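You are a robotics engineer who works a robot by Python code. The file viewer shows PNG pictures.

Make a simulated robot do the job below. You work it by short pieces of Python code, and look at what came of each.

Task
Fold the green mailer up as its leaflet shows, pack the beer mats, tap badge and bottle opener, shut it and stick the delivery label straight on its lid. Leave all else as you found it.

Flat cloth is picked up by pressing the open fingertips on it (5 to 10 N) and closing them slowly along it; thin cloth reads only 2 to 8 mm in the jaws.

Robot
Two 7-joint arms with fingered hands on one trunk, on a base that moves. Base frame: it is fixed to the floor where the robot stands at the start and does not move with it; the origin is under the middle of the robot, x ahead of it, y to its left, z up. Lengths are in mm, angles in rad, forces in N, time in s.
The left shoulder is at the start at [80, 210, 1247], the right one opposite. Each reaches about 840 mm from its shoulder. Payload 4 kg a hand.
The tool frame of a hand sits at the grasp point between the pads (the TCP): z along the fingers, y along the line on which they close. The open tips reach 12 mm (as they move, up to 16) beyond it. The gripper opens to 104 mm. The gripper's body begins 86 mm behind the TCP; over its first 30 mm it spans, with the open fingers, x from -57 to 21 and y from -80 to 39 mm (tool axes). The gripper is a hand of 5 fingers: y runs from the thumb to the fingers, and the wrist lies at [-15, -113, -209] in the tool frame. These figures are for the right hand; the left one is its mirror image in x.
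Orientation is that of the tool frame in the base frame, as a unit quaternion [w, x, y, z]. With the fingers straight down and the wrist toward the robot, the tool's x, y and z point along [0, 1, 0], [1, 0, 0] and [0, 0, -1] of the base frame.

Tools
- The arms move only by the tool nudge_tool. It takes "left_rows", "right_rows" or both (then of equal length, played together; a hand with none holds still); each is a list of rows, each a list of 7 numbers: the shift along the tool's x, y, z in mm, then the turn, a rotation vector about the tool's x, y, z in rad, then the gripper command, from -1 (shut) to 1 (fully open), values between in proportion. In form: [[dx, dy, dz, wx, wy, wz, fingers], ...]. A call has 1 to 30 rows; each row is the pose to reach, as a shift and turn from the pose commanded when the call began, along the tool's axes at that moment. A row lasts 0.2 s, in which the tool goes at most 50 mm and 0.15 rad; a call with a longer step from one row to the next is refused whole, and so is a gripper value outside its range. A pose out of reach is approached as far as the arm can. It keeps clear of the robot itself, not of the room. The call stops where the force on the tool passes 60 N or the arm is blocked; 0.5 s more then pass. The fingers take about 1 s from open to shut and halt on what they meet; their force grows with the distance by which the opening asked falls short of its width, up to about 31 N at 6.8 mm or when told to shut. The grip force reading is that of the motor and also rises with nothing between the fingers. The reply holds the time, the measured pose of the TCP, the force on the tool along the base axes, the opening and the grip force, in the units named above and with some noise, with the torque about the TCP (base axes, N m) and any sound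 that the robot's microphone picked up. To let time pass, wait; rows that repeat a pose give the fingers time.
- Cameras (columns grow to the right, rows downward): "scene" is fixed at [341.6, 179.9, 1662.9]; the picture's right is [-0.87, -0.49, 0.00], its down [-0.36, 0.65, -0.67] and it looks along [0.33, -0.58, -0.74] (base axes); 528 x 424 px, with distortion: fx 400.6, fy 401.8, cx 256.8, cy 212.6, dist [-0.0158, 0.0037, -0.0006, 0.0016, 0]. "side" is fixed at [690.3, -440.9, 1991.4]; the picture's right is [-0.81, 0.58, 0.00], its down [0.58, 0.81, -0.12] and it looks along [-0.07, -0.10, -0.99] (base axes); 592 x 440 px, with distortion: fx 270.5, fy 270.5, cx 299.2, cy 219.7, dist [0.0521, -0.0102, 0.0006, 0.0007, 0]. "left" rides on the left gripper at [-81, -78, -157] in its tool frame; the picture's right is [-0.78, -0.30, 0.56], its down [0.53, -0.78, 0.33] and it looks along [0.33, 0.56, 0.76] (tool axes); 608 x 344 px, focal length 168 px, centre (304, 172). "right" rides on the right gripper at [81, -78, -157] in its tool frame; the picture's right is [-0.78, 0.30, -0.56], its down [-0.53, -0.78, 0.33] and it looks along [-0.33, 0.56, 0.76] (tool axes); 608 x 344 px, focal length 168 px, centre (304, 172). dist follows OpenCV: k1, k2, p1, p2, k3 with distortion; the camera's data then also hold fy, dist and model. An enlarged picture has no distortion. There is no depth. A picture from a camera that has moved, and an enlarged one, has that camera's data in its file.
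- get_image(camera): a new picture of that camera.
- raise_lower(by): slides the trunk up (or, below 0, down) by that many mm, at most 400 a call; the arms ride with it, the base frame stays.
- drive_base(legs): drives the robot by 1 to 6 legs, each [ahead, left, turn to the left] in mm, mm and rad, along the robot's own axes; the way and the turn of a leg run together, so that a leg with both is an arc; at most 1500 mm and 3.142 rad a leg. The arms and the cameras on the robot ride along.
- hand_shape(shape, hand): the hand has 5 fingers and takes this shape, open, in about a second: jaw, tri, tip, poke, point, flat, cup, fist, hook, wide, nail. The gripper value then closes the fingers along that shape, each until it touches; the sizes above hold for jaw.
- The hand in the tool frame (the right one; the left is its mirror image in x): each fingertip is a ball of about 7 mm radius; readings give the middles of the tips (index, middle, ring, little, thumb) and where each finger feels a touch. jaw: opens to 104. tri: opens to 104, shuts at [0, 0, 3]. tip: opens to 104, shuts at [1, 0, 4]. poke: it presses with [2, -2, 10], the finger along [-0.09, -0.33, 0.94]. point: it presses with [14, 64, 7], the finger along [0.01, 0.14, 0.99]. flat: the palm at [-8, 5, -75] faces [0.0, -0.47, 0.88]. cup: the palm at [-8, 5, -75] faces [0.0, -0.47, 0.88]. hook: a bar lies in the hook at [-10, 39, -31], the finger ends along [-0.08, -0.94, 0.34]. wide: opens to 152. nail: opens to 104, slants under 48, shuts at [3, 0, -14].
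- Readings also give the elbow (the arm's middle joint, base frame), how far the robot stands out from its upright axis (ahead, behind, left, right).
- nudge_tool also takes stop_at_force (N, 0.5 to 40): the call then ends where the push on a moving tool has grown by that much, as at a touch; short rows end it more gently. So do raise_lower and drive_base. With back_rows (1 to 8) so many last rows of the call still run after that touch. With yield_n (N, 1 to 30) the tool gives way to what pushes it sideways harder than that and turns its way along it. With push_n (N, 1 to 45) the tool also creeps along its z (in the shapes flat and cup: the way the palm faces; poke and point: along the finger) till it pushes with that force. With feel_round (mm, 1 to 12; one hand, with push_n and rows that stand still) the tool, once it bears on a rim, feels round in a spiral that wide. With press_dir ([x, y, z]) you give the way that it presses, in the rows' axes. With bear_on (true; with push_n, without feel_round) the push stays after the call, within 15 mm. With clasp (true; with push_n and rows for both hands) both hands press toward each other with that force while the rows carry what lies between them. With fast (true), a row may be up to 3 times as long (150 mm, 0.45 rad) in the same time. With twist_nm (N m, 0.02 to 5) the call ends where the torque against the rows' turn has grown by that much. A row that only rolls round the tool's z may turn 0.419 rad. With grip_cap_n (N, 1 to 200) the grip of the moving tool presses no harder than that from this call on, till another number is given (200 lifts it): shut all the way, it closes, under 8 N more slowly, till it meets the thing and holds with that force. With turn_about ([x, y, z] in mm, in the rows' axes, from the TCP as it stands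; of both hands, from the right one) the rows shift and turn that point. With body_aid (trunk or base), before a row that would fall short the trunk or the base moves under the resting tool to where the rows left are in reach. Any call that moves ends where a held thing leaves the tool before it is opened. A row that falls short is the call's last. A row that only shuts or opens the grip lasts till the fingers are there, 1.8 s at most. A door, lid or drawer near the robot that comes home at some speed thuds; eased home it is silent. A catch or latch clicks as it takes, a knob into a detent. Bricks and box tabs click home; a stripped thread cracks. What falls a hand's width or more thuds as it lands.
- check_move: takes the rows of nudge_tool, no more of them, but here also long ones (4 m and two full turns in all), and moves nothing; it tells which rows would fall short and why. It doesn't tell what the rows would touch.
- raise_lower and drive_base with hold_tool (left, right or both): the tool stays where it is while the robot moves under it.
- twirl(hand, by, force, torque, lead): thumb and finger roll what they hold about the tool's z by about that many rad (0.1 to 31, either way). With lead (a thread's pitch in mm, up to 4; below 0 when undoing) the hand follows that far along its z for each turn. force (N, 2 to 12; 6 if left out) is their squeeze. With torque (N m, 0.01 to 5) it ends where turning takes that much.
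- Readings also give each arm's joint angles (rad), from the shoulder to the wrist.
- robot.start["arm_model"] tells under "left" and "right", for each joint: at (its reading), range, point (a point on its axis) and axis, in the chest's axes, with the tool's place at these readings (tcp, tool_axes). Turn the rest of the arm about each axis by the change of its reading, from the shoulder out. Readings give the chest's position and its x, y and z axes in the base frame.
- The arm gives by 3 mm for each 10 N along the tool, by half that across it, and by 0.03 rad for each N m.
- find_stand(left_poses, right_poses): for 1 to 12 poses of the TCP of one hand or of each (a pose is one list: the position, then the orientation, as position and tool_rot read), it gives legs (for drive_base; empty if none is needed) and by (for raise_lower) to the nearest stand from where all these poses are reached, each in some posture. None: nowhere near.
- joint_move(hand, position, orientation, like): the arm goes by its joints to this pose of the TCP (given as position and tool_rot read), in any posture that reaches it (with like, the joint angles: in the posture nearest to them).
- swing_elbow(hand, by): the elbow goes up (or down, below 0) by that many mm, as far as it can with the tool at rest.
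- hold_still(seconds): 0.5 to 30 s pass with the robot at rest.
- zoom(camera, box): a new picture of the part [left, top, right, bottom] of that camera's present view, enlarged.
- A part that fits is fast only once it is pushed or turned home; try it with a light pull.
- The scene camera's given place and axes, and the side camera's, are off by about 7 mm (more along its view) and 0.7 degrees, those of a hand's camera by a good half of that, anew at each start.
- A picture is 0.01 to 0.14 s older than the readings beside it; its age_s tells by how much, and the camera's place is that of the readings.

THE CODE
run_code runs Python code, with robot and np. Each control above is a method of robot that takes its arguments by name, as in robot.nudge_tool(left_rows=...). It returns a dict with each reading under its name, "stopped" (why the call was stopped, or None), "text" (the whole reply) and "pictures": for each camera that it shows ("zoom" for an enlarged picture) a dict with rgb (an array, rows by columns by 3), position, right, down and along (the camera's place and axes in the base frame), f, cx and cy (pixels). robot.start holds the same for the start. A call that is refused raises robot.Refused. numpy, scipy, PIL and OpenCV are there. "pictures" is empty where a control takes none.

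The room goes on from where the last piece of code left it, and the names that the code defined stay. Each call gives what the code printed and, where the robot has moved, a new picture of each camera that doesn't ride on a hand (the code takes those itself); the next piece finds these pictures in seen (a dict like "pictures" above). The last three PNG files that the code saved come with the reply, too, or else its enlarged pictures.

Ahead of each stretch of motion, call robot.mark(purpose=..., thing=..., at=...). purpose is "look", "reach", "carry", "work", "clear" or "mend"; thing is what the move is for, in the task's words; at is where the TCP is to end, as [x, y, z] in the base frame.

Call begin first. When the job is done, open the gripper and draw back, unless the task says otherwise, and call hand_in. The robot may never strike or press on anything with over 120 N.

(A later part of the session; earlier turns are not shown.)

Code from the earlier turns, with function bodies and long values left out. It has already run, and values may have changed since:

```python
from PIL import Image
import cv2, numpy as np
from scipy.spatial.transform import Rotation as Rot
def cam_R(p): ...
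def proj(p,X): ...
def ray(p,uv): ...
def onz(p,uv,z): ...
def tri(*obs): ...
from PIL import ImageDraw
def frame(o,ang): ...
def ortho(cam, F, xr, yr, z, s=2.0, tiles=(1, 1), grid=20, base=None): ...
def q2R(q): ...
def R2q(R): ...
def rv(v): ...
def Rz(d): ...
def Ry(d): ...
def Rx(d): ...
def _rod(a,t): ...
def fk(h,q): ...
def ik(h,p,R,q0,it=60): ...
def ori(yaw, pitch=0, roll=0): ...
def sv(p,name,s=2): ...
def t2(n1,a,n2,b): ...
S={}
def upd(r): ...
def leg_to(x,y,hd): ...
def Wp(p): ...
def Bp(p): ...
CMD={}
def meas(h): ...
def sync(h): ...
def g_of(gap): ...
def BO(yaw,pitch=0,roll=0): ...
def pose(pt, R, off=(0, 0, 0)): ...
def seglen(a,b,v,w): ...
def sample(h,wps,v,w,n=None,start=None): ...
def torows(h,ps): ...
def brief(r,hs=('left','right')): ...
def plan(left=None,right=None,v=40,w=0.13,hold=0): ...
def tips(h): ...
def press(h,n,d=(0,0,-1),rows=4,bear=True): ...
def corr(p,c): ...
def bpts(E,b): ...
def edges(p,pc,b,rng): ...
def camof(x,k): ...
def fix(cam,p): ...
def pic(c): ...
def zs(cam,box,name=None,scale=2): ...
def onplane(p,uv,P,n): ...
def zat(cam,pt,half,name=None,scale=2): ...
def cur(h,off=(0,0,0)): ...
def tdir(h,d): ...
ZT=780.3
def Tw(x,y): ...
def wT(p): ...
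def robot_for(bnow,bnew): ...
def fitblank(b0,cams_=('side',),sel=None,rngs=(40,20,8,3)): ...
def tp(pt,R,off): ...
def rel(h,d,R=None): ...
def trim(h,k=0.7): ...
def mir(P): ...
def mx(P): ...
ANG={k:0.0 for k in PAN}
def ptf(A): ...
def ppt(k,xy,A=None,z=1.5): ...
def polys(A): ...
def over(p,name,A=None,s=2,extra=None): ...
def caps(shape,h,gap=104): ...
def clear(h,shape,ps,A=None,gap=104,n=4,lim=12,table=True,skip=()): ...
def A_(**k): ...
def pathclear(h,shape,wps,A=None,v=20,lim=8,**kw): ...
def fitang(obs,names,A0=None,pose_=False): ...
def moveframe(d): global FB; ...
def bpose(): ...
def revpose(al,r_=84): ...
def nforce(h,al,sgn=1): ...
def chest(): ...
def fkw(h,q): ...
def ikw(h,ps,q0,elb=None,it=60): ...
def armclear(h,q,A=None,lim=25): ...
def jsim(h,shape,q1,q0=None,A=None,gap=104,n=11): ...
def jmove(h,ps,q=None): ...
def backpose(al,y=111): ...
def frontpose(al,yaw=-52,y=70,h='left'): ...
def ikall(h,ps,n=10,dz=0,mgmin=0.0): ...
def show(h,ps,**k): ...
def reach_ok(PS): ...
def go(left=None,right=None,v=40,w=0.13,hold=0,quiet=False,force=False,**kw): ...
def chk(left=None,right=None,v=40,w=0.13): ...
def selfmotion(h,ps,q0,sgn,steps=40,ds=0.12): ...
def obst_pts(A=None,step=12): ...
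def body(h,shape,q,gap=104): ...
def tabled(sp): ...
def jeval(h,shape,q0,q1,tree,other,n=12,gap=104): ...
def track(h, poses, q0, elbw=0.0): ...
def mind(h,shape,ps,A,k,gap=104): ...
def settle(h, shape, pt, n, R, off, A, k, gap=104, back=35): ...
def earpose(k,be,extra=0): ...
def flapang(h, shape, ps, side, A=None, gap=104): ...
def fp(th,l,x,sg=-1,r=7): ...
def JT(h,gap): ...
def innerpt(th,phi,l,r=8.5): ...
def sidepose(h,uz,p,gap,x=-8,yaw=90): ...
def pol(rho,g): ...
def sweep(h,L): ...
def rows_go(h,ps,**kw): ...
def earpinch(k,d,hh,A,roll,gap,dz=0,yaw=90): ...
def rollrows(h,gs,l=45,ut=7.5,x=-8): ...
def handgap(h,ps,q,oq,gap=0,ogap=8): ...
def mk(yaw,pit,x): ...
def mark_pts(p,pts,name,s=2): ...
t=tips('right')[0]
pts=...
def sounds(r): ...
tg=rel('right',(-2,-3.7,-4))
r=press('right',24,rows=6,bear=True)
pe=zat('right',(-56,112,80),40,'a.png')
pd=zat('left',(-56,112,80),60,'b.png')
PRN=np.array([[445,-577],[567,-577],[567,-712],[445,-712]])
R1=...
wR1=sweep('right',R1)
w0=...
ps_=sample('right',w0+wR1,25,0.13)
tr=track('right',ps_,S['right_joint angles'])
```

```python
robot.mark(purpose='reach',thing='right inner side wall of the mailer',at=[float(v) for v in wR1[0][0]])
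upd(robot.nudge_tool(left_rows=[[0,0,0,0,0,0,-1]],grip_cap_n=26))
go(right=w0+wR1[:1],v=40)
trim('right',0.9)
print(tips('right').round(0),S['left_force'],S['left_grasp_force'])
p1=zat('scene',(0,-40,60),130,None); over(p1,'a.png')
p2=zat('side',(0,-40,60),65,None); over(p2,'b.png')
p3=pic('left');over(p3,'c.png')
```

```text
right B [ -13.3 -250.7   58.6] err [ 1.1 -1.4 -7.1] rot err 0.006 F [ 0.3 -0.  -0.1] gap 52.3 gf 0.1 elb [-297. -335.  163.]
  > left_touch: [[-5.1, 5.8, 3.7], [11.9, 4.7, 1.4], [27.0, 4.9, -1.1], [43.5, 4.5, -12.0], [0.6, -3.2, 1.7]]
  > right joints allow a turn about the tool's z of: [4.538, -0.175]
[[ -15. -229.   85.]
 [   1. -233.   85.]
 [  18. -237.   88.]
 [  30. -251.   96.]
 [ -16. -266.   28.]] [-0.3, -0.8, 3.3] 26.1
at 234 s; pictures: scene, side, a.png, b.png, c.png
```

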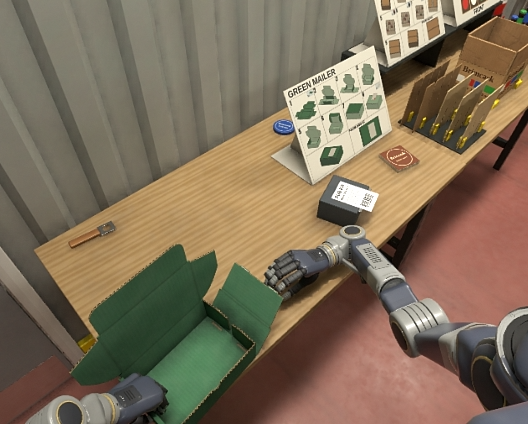

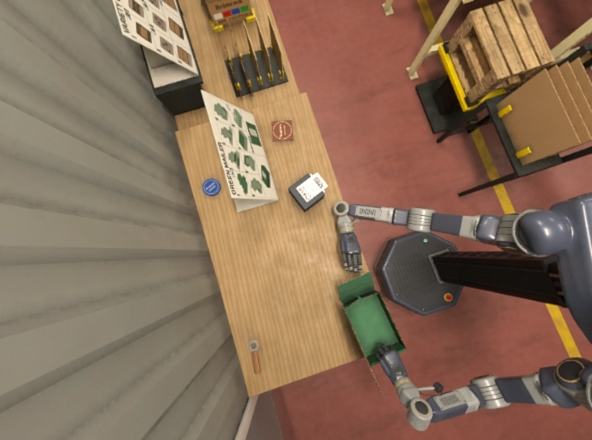

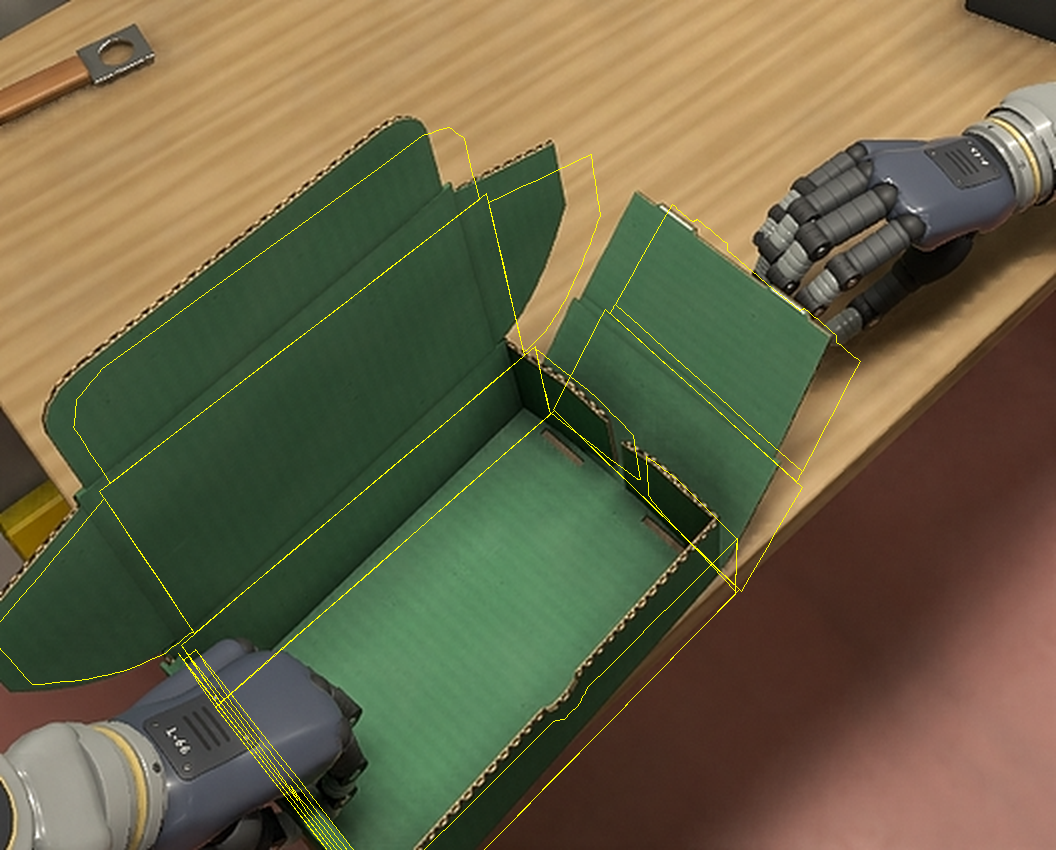

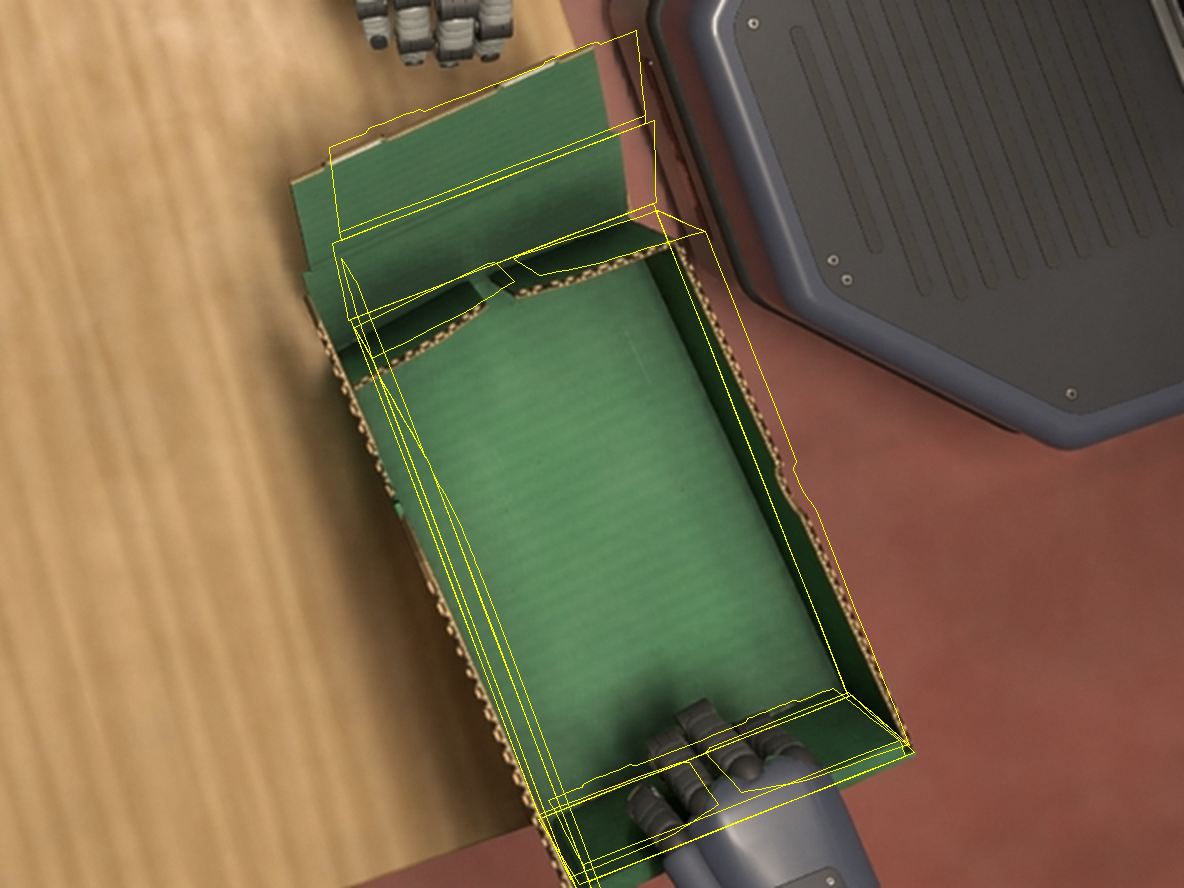

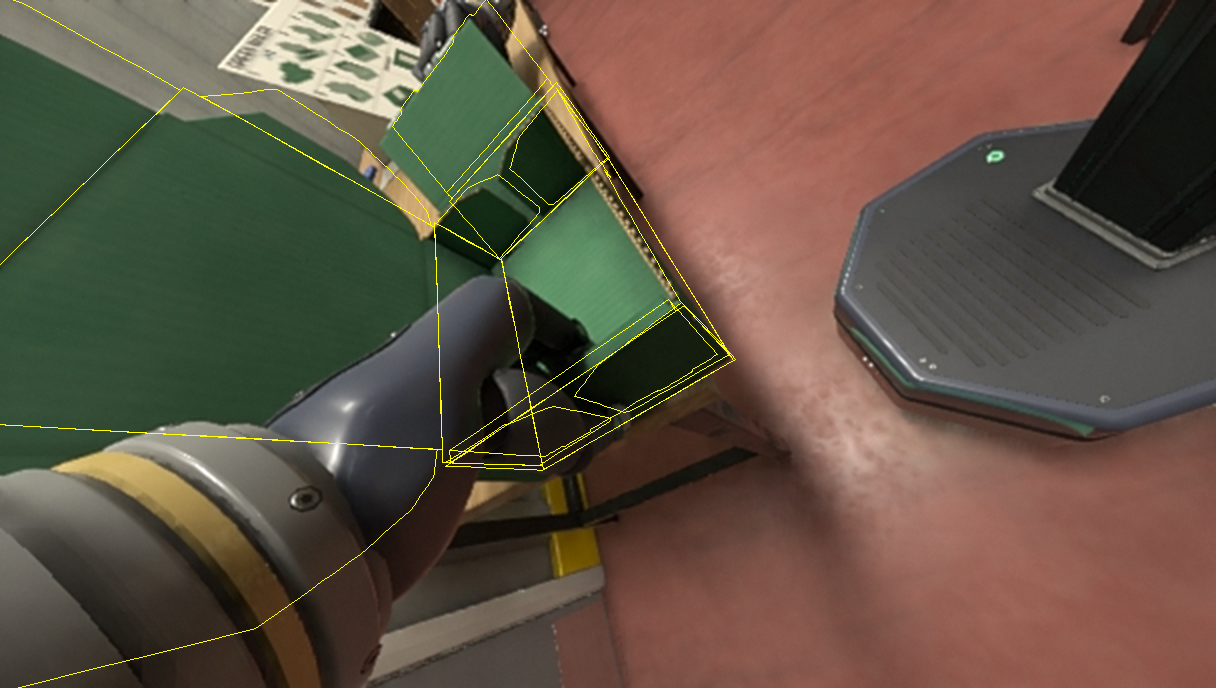

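```python
obs=[(p1,'iR',(70.5,-274),(638,192)),(p1,'iR',(-70.5,-274),(832,336)),(p1,'oR',(77.8,-194),(575,298)),(p1,'oR',(-77.8,-194),(777,463)),(p1,'lid',(302,-107.5),(449,185)),(p1,'lid',(302,107.5),(77,494)),(p1,'B',(152,-115.3),(507,340)),(p1,'F',(-151.4,-115.3),(716,520)),(p1,'wR',(272,-173),(552,143)),(p1,'base',(-76.3,-118.5),(720,570)),(p1,'base',(40.5,-111),(563,446)),
(p2,'F',(-151.4,115.3),(910,748)),(p2,'F',(-151.4,-115.3),(681,243)),(p2,'iR',(70.5,-274),(291,183)),(p2,'iR',(-70.5,-274),(594,47)),(p2,'oR',(77.8,-194),(304,273))]
A,d=fitang(obs,['F','B','oR'],ANG,True)
moveframe(d);ANG.update(A)
A,_=fitang([(p2,'eFR',(-146,-162),(518,294)),(p2,'eBR',(134,-187.6),(487,302)),(p1,'eFR',(-133.5,-187.6),(625,446)),(p1,'eBR',(134,-187.6),(610,420))],['eFR','eBR']);ANG.update(A)
print(tips('left').round(1),tips('right').round(0))
p1=zat('scene',(0,-40,60),130,None); over(p1,'a.png')
p2=zat('side',(0,-40,60),65,None); over(p2,'b.png')
p3=pic('right');over(p3,'c.png')
```

```text
{'F': np.float64(88.0), 'B': np.float64(86.3), 'oR': np.float64(52.0)} [8.9 3.8 3. ] res mm [-0.  -0.1 -0.3  1.  -0.1  0.8  0.9  1.3  0.9 -0.5 -0.9  0.6 -0.8 -0.8  1.8  0.4  0.5 -0.5 -0.2  0.4 -0.9  2.3 -1.3 -1.3 -1.6 -0.6  0.2 -0.7 -0.6
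  0.3 -0.7  0.7]
{'eFR': np.float64(88.6), 'eBR': np.float64(84.3)} [] res mm [26.5 -5.7 -1.4  0.1 -1.8 -0.4 -0.6  0. ]
[[-17.  103.9  29.1]
 [ -1.1 102.5  31.2]
 [ 15.5 101.9  35. ]
 [ 30.7 102.1  45.8]
 [-11.3 120.9  31.4]] [[ -36. -231.   85.]
 [ -20. -236.   85.]
 [  -4. -241.   88.]
 [   7. -255.   96.]
 [ -39. -268.   28.]]
at 234 s; pictures: a.png, b.png, c.png
```

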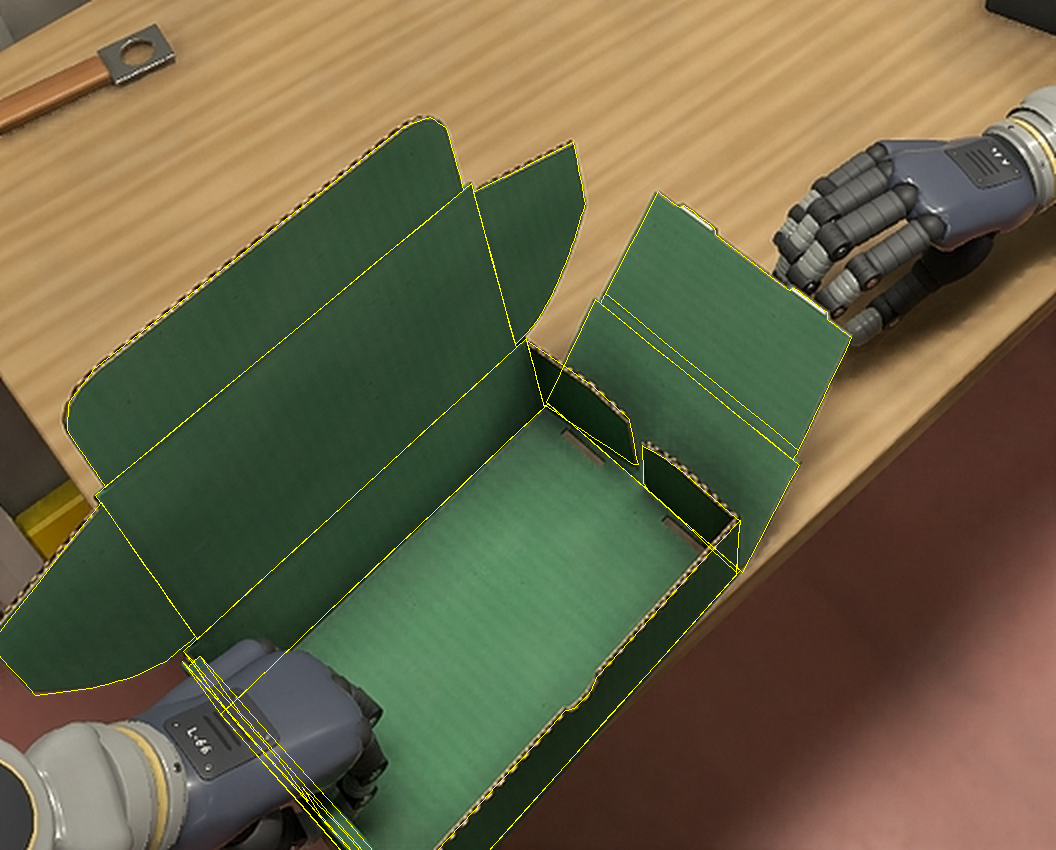

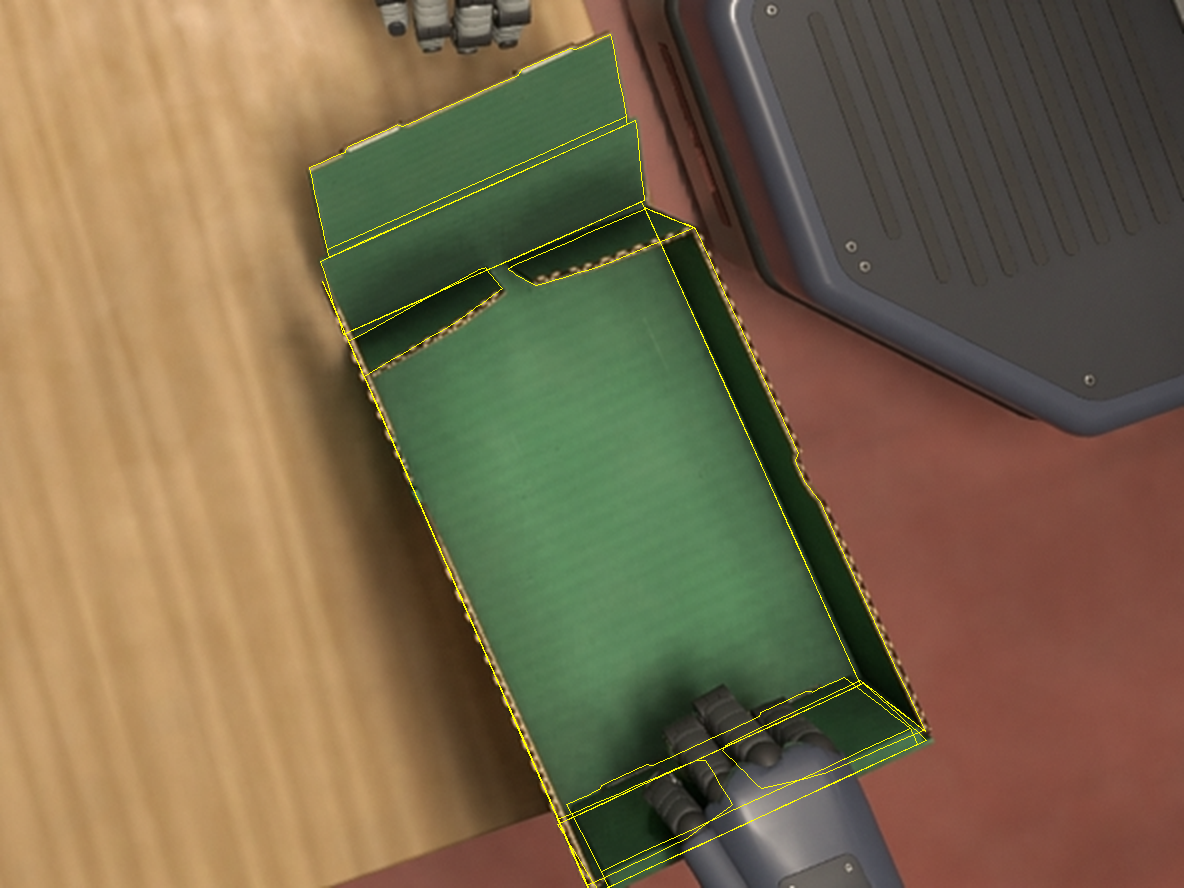

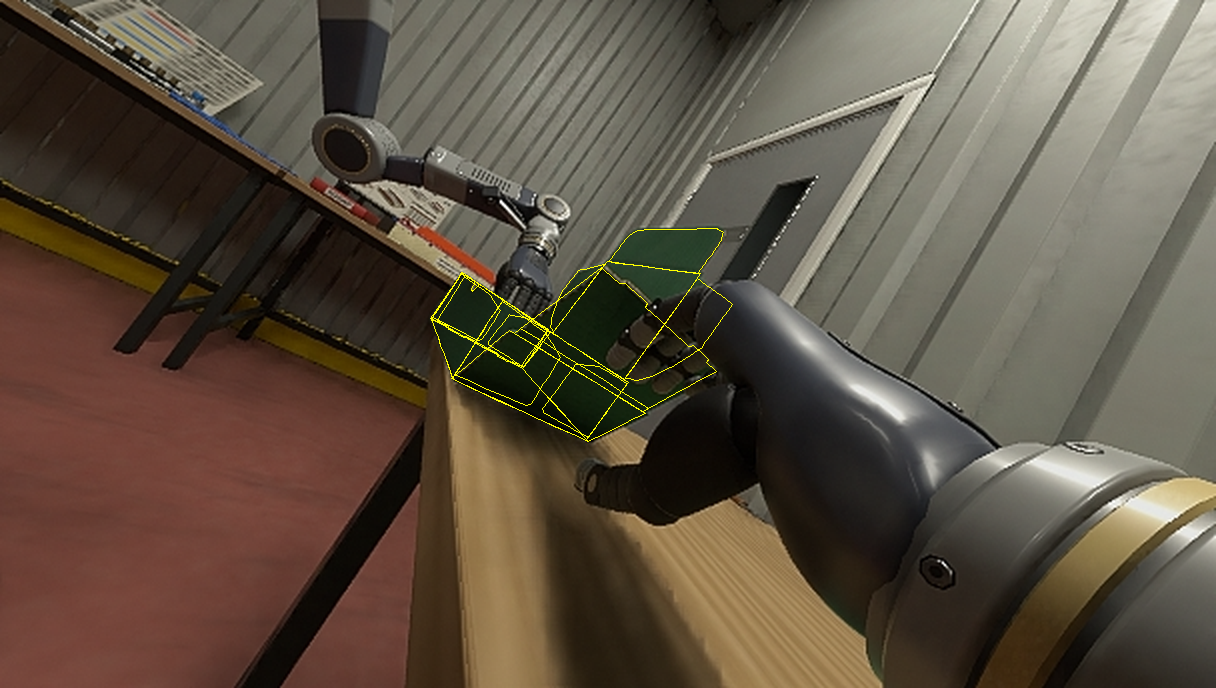

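```python
moveframe((0,-2.5,0))
R1=[(innerpt(52,0,50)+[3,-2],58,54,-14,79),(innerpt(70,10,49),56,54,-10,85),(innerpt(88,20,48),52,54,-8,90),(innerpt(90,60,46),43,54,-8,90),(innerpt(90,90,45),28,51,-8,90),(innerpt(90,112,45)+[-1,0],12,47,-8,90)]
wR1=sweep('right',R1)
robot.mark(purpose='work',thing='right inner side wall of the mailer',at=[float(v) for v in wR1[-1][0]])
r=go(right=wR1[:4],v=14,w=0.1)
print(tips('right').round(0),S['left_force'])
if np.linalg.norm(S['right_force'])<10:
    r=go(right=wR1[4:],v=7,w=0.08,stop_at_force=12)
    print(r['stopped'],tips('right').round(0),S['left_force'])
A=A_(oR=90,rR=25,iR=88,eFR=90,eBR=90)
p1=zat('scene',(0,-40,60),130,None); over(p1,'a.png',A)
p2=zat('side',(0,-40,60),65,None); over(p2,'b.png',A)
pe=zat('right',(-60,-112,70),60,'c.png')
```

```text
right B [ -10.5 -107.2   87.5] err [-2.5 -0.6 -5.3] rot err 0.007 F [-0.8 -2.1  1.5] gap 54.1 gf 0.1 elb [-295. -285.  158.]
  > left_touch: [[-5.4, 5.9, 4.2], [11.9, 4.5, 2.6], [26.9, 3.5, -1.2], [42.9, 1.4, -13.0], [1.0, -3.4, 2.1]]
  > right_touch: [-, [-6.8, 32.2, 10.8], -, -, -]
  > right joints allow a turn about the tool's z of: [4.538, -1.222]
[[ -17.  -79.  108.]
 [   1.  -81.  108.]
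 [  17.  -81.  110.]
 [  32.  -89.  121.]
 [ -10. -131.   61.]] [0.5, 0.7, 3.0]
right B [ -8.7 -97.2  65.6] err [-0.7  0.1 -3.4] rot err 0.006 F [-1.1 -0.1  2.6] gap 47.9 gf 0.1 elb [-285. -288.  171.]
  > left_touch: [[-4.1, 5.9, 3.9], [11.8, 4.9, 2.0], [26.7, 2.9, -1.5], [44.1, 2.1, -12.2], [1.1, -4.3, 2.0]]
  > right_touch: [-, [-14.8, 28.7, 11.0], -, -, -]
  > right joints allow a turn about the tool's z of: [2.793, -1.745]
None [[ -14.  -66.   68.]
 [   3.  -67.   68.]
 [  18.  -67.   72.]
 [  35.  -67.   84.]
 [  -9. -128.   56.]] [0.2, 0.5, 3.4]
at 238 s; pictures: scene, side, a.png, b.png, c.png
```

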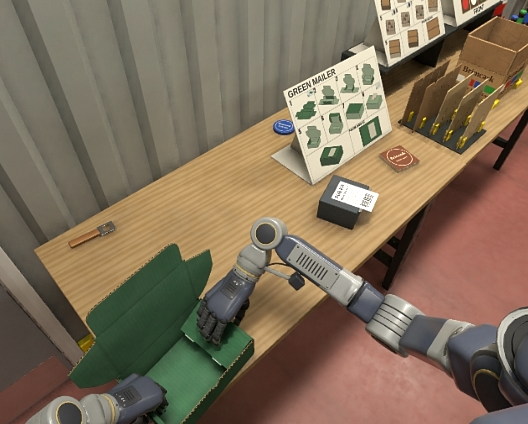

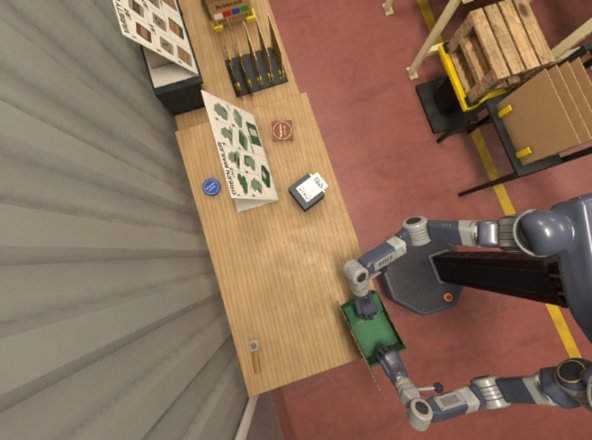

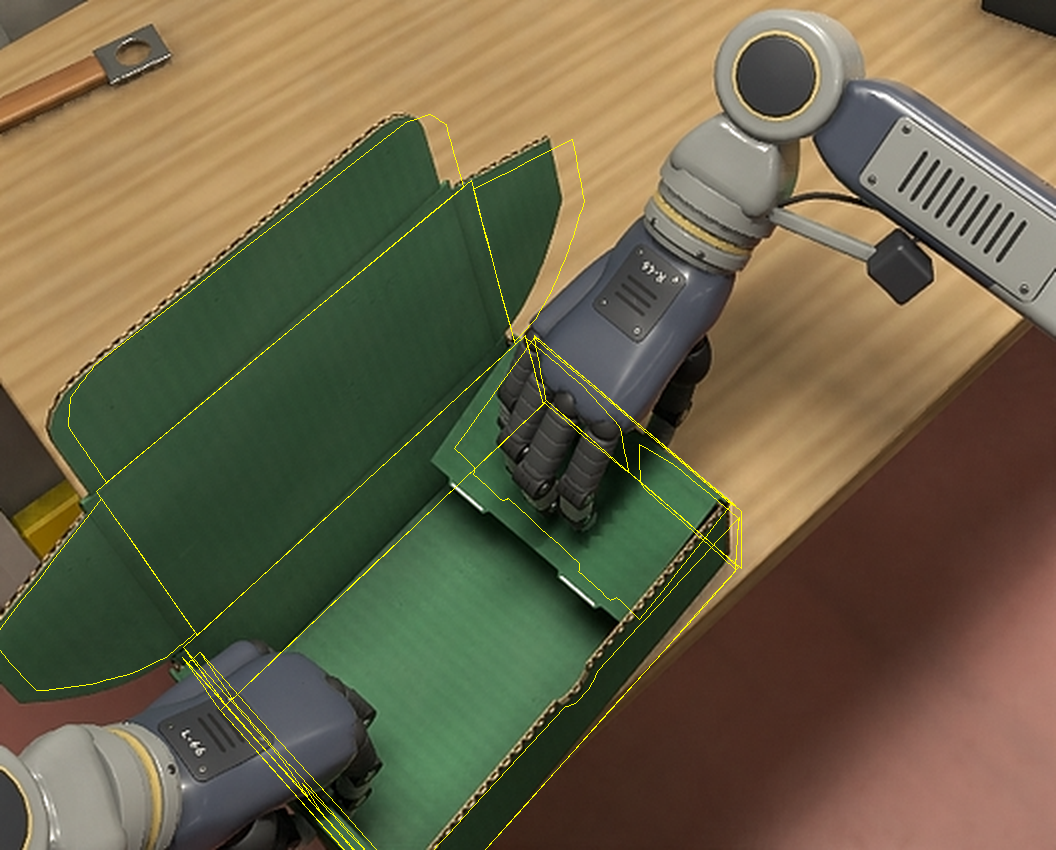

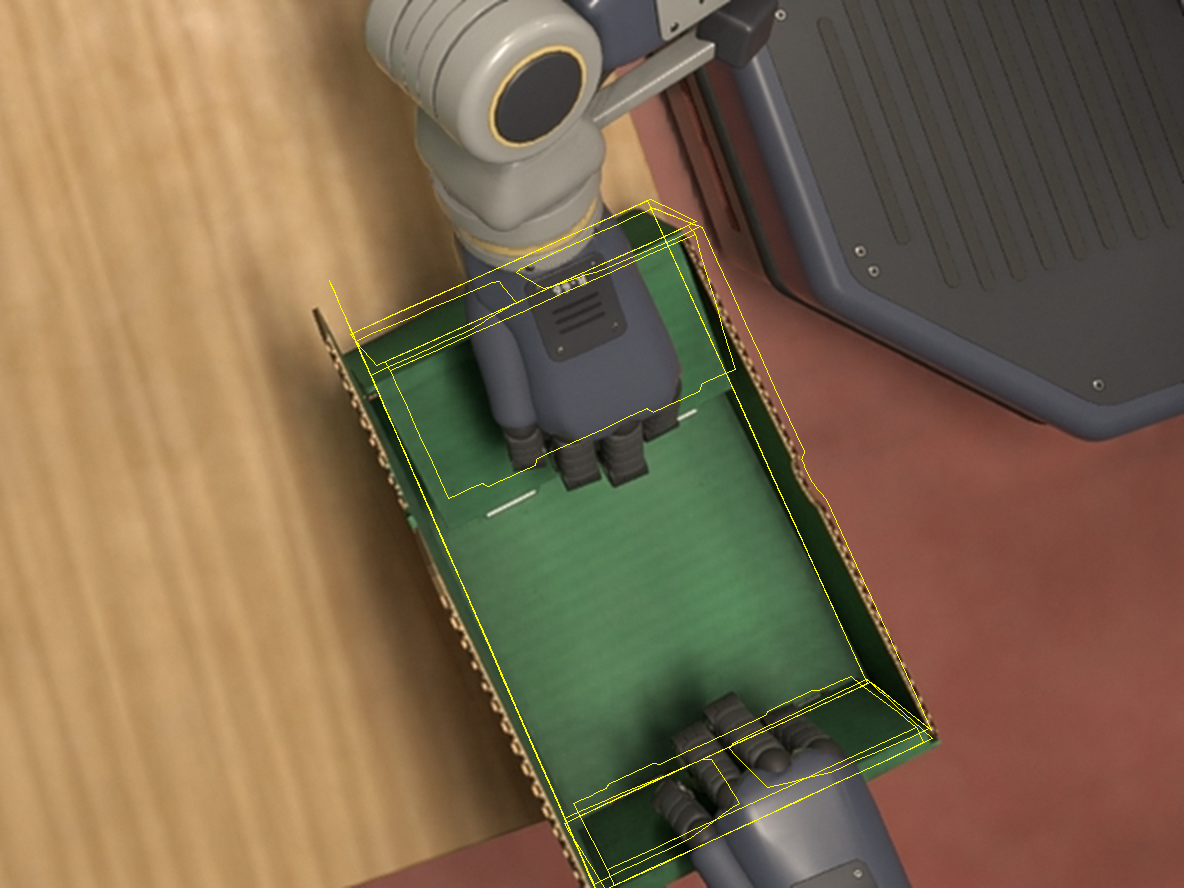

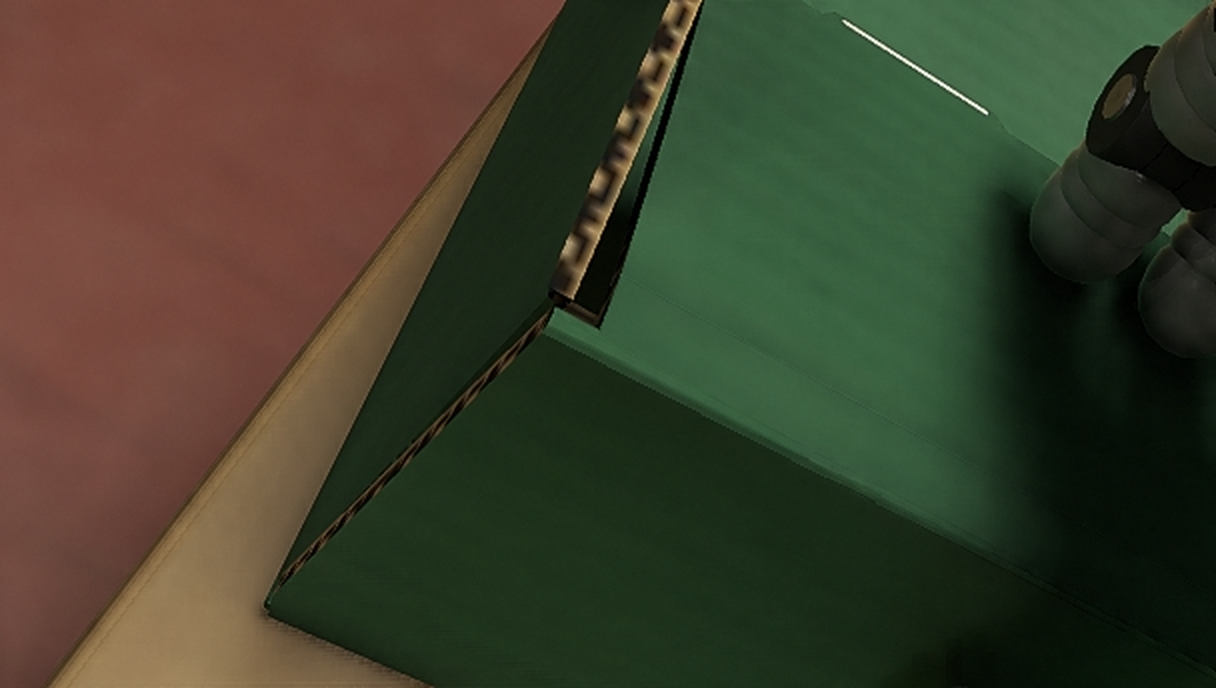

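```python
ANG.update(oR=90,rR=92,iR=20,eFR=90,eBR=90)
obs=[(p1,'iR',(70.5,-274),(433,461)),(p1,'lid',(302,-107.5),(444,183)),(p1,'lid',(302,107.5),(81,498)),(p1,'B',(152,-115.3),(507,336)),(p1,'F',(-151.4,-115.3),(726,505)),(p1,'wR',(272,-173),(548,139)),(p1,'base',(-76.3,-118.5),(729,561)),
(p2,'F',(-151.4,115.3),(936,738)),(p2,'F',(-151.4,-115.3),(688,234)),(p2,'iR',(40.5,-275.5),(511,504)),(p2,'base',(76.8,-118.5),(342,356)),(p1,'iR',(40.5,-275.5),(468,497)),(p1,'iR',(-40.5,-275.5),(577,591))]
A,d=fitang(obs,['F','B','oR','iR'],ANG,True)
moveframe(d);ANG.update(A)
print(tips('left').round(1),tips('right').round(0),Bp(CMD['right'][0]).round(1))
q=onplane(pe,(268/2,610/2),Wp((0,0,0)),np.array([0,0,1.])) if 0 else onz(pe,(268/2,612/2),ZT)
print('corner by hand cam',Bp(q).round(1),Bp(onz(pe,(543/2,332/2),ZT+77.5)).round(1))
```

```text
{'F': np.float64(88.1), 'B': np.float64(85.8), 'oR': np.float64(90.2), 'iR': np.float64(16.6)} [3.3 4.3 2. ] res mm [-1.   0.1  1.7 -1.1 -0.5  1.7 -0.5 -0.1  0.   2.6 -0.1 -1.1 -1.2 -0.3 -0.9 -2.3 -0.1  1.7  0.3 -0.6  0.9 -0.9 -0.1 -0.2  0.3  0.1]
[[-16.4 105.2  28.7]
 [ -0.  104.1  31. ]
 [ 15.9 103.3  33.8]
 [ 30.8 103.4  45.7]
 [ -8.7 123.3  31.8]] [[ -20.  -70.   68.]
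 [  -3.  -72.   68.]
 [  13.  -72.   72.]
 [  29.  -73.   84.]
 [ -17. -132.   56.]] [ -14.9 -101.2   69. ]
corner by hand cam [ -74.1 -119.2    0. ] [ -75.4 -120.1   77.5]
at 238 s; pictures: none, as the robot has not moved
```

```python
CMD['right']=(CMD['right'][0]+[0,0,-4],CMD['right'][1])
def innerpt(th,phi,l,r=8.5,first=None):
    t=np.radians(th);a=np.radians(th+phi);m=np.radians(th+(phi/2 if FIRST is None else min(phi,FIRST)))
    P=np.array([0,1.5])+75.5*np.array([np.cos(t),np.sin(t)])+7*np.array([np.cos(m),np.sin(m)])
    return P+l*np.array([np.cos(a),np.sin(a)])+r*np.array([np.sin(a),-np.cos(a)])
FIRST=90
s0=sidepose('right',innerpt(90,114,44)+[-1,0],11,47,-12)
print(Bp(s0[0]).round(1),Bp(s0[0]+s0[1]@np.array([0,-47/2-8,3])).round(1))
gs=[41,37,33,29,25,21,17,13,10]
ps=rollrows('right',gs,l=45,ut=8,x=-12)
ps=[(p,R,g_of(g)) for (p,R,_),g in zip(ps,[43.5,40,36.5,32.5,28.5,24,19,13,0])]
ps=sample('right',[s0],3,0.05)+ps
pr=[(CMD['right'][0],CMD['right'][1],0)]+ps
print([ (round(np.linalg.norm(b[0]-a[0]),1),round(np.linalg.norm(Rot.from_matrix(a[1].T@b[1]).as_rotvec()),2)) for a,b in zip(pr,pr[1:])])
robot.mark(purpose='work',thing='right inner side wall of the mailer',at=[float(v) for v in ps[-1][0]])
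r=rows_go('right',ps+[ps[-1]]*3,stop_at_force=16,grip_cap_n=26)
print(r['stopped'],sounds(r),tips('right').round(0),S['right_fingertips'],S['left_force'])
A=A_(oR=90,rR=90,iR=90)
p1=zat('scene',(0,-20,60),130,None); over(p1,'a.png',A)
pb=zat('left',(-40,-112,10),22,'b.png')
pe=zat('right',(-60,-112,70),60,'c.png')
```

```text
[-12.  -97.5  64.5] [ -12.  -127.8   55.5]
41 128; 37 137; 33 145; 29 151; 25 158; 21 163; 17 169; 13 174; 10 178; [(np.float64(2.4), np.float64(0.02)), (np.float64(2.4), np.float64(0.02)), (np.float64(7.4), np.float64(0.1)), (np.float64(5.1), np.float64(0.05)), (np.float64(4.1), np.float64(0.04)), (np.float64(4.2), np.float64(0.0)), (np.float64(3.5), np.float64(0.0)), (np.float64(3.1), np.float64(0.0)), (np.float64(2.7), np.float64(0.0)), (np.float64(2.4), np.float64(0.0)), (np.float64(1.7), np.float64(0.0))]
right B [ -13.4 -113.    37.9] err [-1.4  0.5  2.1] rot err 0.009 F [-0.5  0.2  7.5] gap 21.9 gf 22.1 elb [-286. -285.  178.]
  > left_mean force: [0.07, -0.11, 3.59]
  > left_touch: [[-4.8, 6.6, 4.3], [11.7, 4.4, 2.1], [26.6, 3.2, -1.4], [44.1, 1.9, -13.3], [0.4, -4.1, 2.1]]
  > right_mean force: [-0.68, 1.37, 7.94]
  > right_touch: [[5.6, 13.2, 4.8], [-11.7, 12.6, 5.5], [-26.9, 11.8, 1.6], -, [0.7, -9.7, 1.6]]
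  > right joints allow a turn about the tool's z of: [2.967, -1.745]
None [] [[ -18.  -96.   36.]
 [  -2.  -95.   35.]
 [  14.  -95.   38.]
 [  28.  -97.   51.]
 [ -14. -129.   36.]] [[4.6, 16.6, 2.4], [-11.0, 18.2, 3.5], [-27.0, 17.4, 0.0], [-41.2, 15.6, -12.4], [0.3, -15.5, 1.6]] [0.5, 0.9, 3.6]
at 242 s; pictures: scene, side, a.png, b.png, c.png
```

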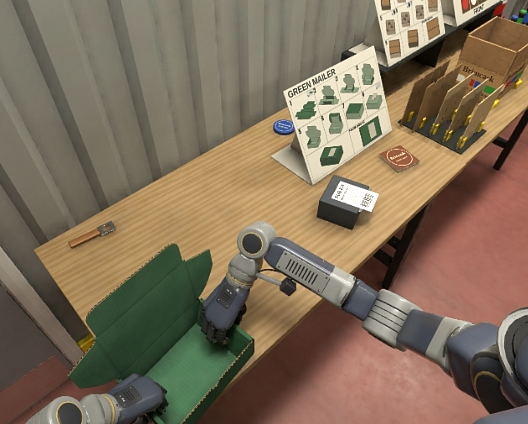

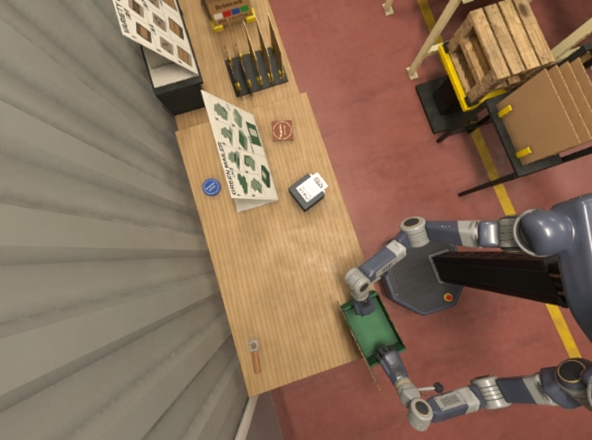

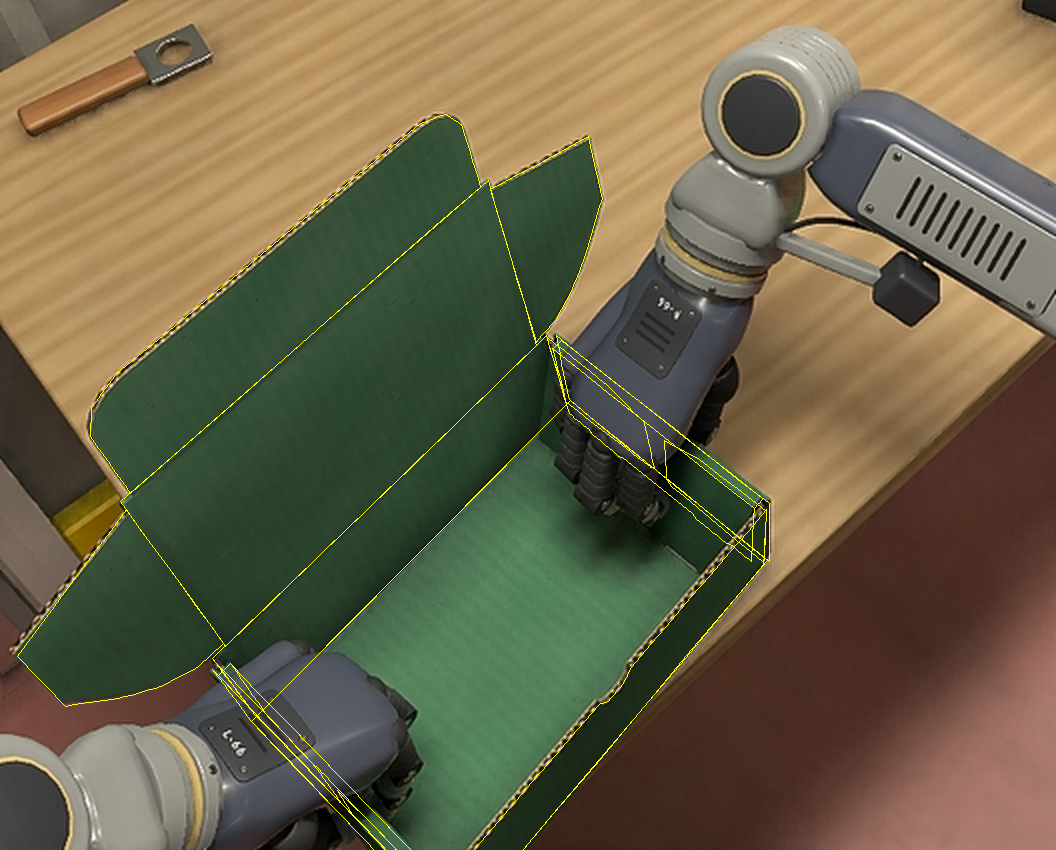

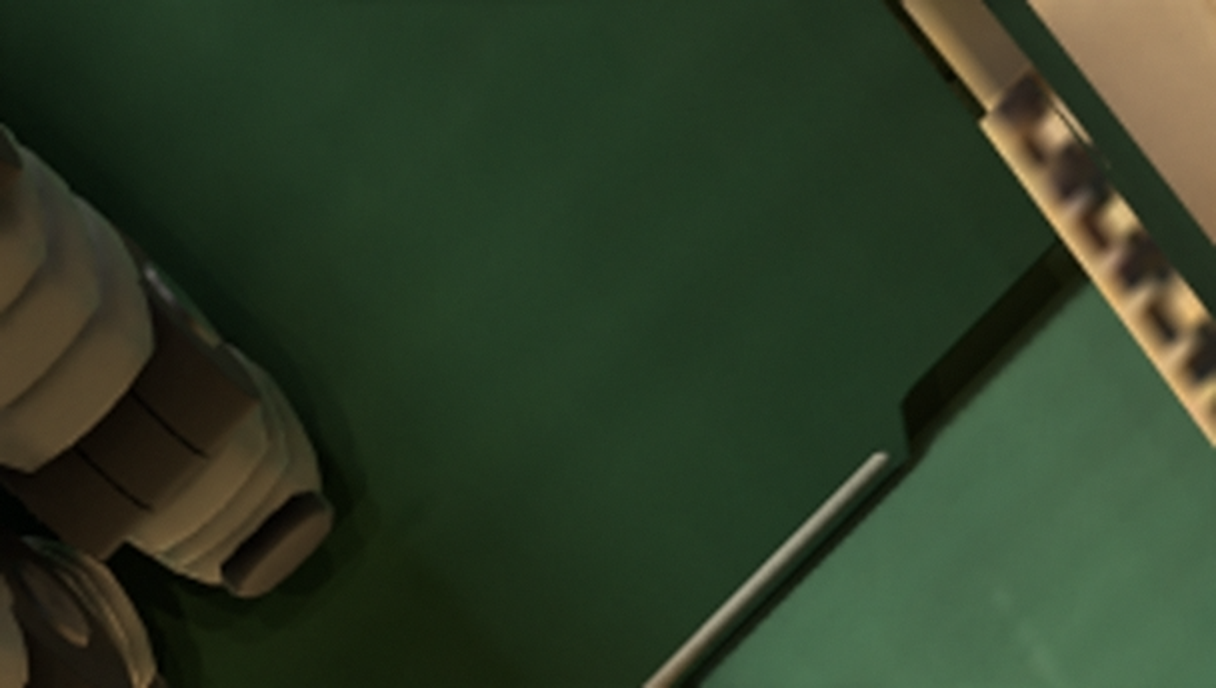

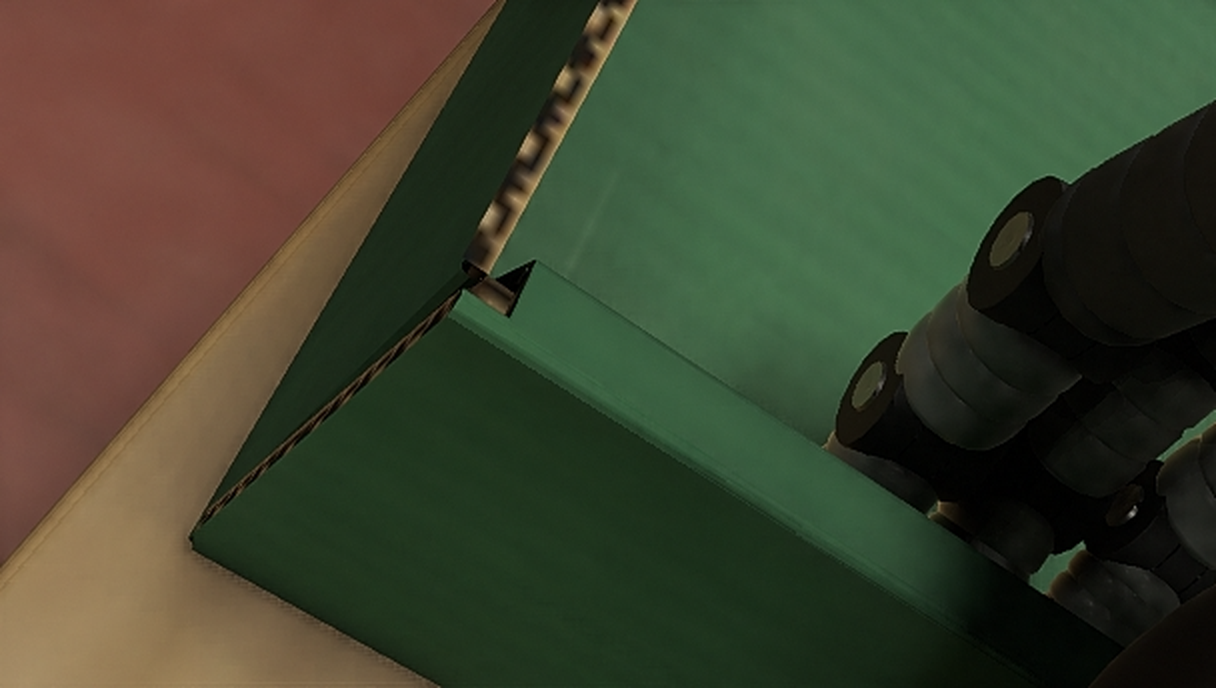

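```python
tg=pose((-12,-111,20),BO(90,0))
print(Bp(CMD['right'][0]).round(1),clear('right','jaw',tg,A_(oR=90,rR=92,iR=73),gap=26,lim=6))
robot.mark(purpose='work',thing='right inner side wall of the mailer',at=[float(v) for v in tg[0]])
r=go(right=[(*rel('right',(0,2,1)),g_of(28)),(tg[0],tg[1],g_of(28))],v=7,stop_at_force=14,grip_cap_n=200)
print(r['stopped'],sounds(r),tips('right').round(0))
r=go(right=[(CMD['right'][0],CMD['right'][1],-1)],hold=3)
print(sounds(r),tips('right').round(0),S['right_fingertips'],S['left_force'])
pb=zat('left',(-40,-112,10),22,'b.png')
pe=zat('right',(-60,-112,70),60,'c.png')
```

```text
[ -12.  -113.5   35.8] iR:-4(mid2) oR:2(th1) eFR:5(th1)
right B [ -14.2 -110.7   20.9] err [-2.2  0.3  0.9] rot err 0.009 F [-0.   0.7  3.5] gap 30.6 gf 8.1 elb [-291. -280.  173.]
  > left_touch: [[-5.0, 6.0, 4.3], [11.8, 5.6, 2.8], [27.7, 3.6, -0.8], [43.0, 2.0, -12.7], [1.1, -3.9, 2.3]]
  > right_touch: [[5.4, 15.9, 5.1], [-10.8, 15.4, 6.4], [-26.7, 15.4, 2.1], -, [0.1, -13.1, 2.5]]
  > right joints allow a turn about the tool's z of: [4.538, -1.745]
None [] [[ -20.  -90.   17.]
 [  -3.  -89.   17.]
 [  13.  -90.   21.]
 [  28.  -91.   33.]
 [ -14. -131.   19.]]
right B [ -13.7 -113.9   19.5] err [-1.7 -2.9 -0.5] rot err 0.005 F [-1.  -9.1 -0.1] gap 12.9 gf 31.2 elb [-290. -280.  174.]
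  > left_mean force: [0.73, 4.8, 4.0]
  > left_touch: [[-4.8, 5.6, 3.3], [9.7, 4.7, 1.6], [26.7, 2.1, -2.0], -, [2.1, -4.7, 2.8]]
  > right_mean force: [-1.18, -5.89, 1.13]
  > right_touch: [[3.8, 4.9, 1.6], [-10.4, 6.0, 2.0], [-26.7, 6.4, -0.8], -, [0.2, -3.6, 0.4]]
  > right joints allow a turn about the tool's z of: [4.538, -1.745]
  > heard: click, click
['heard: click, click'] [[ -18. -104.   18.]
 [  -2. -103.   18.]
 [  13. -102.   20.]
 [  28. -102.   31.]
 [ -14. -121.   20.]] [[4.2, 10.0, 1.5], [-11.5, 10.6, 1.7], [-26.8, 12.0, -1.0], [-41.9, 11.9, -11.6], [0.0, -7.3, -0.3]] [2.9, 7.1, 3.9]
at 245 s; pictures: scene, side, b.png, c.png
```

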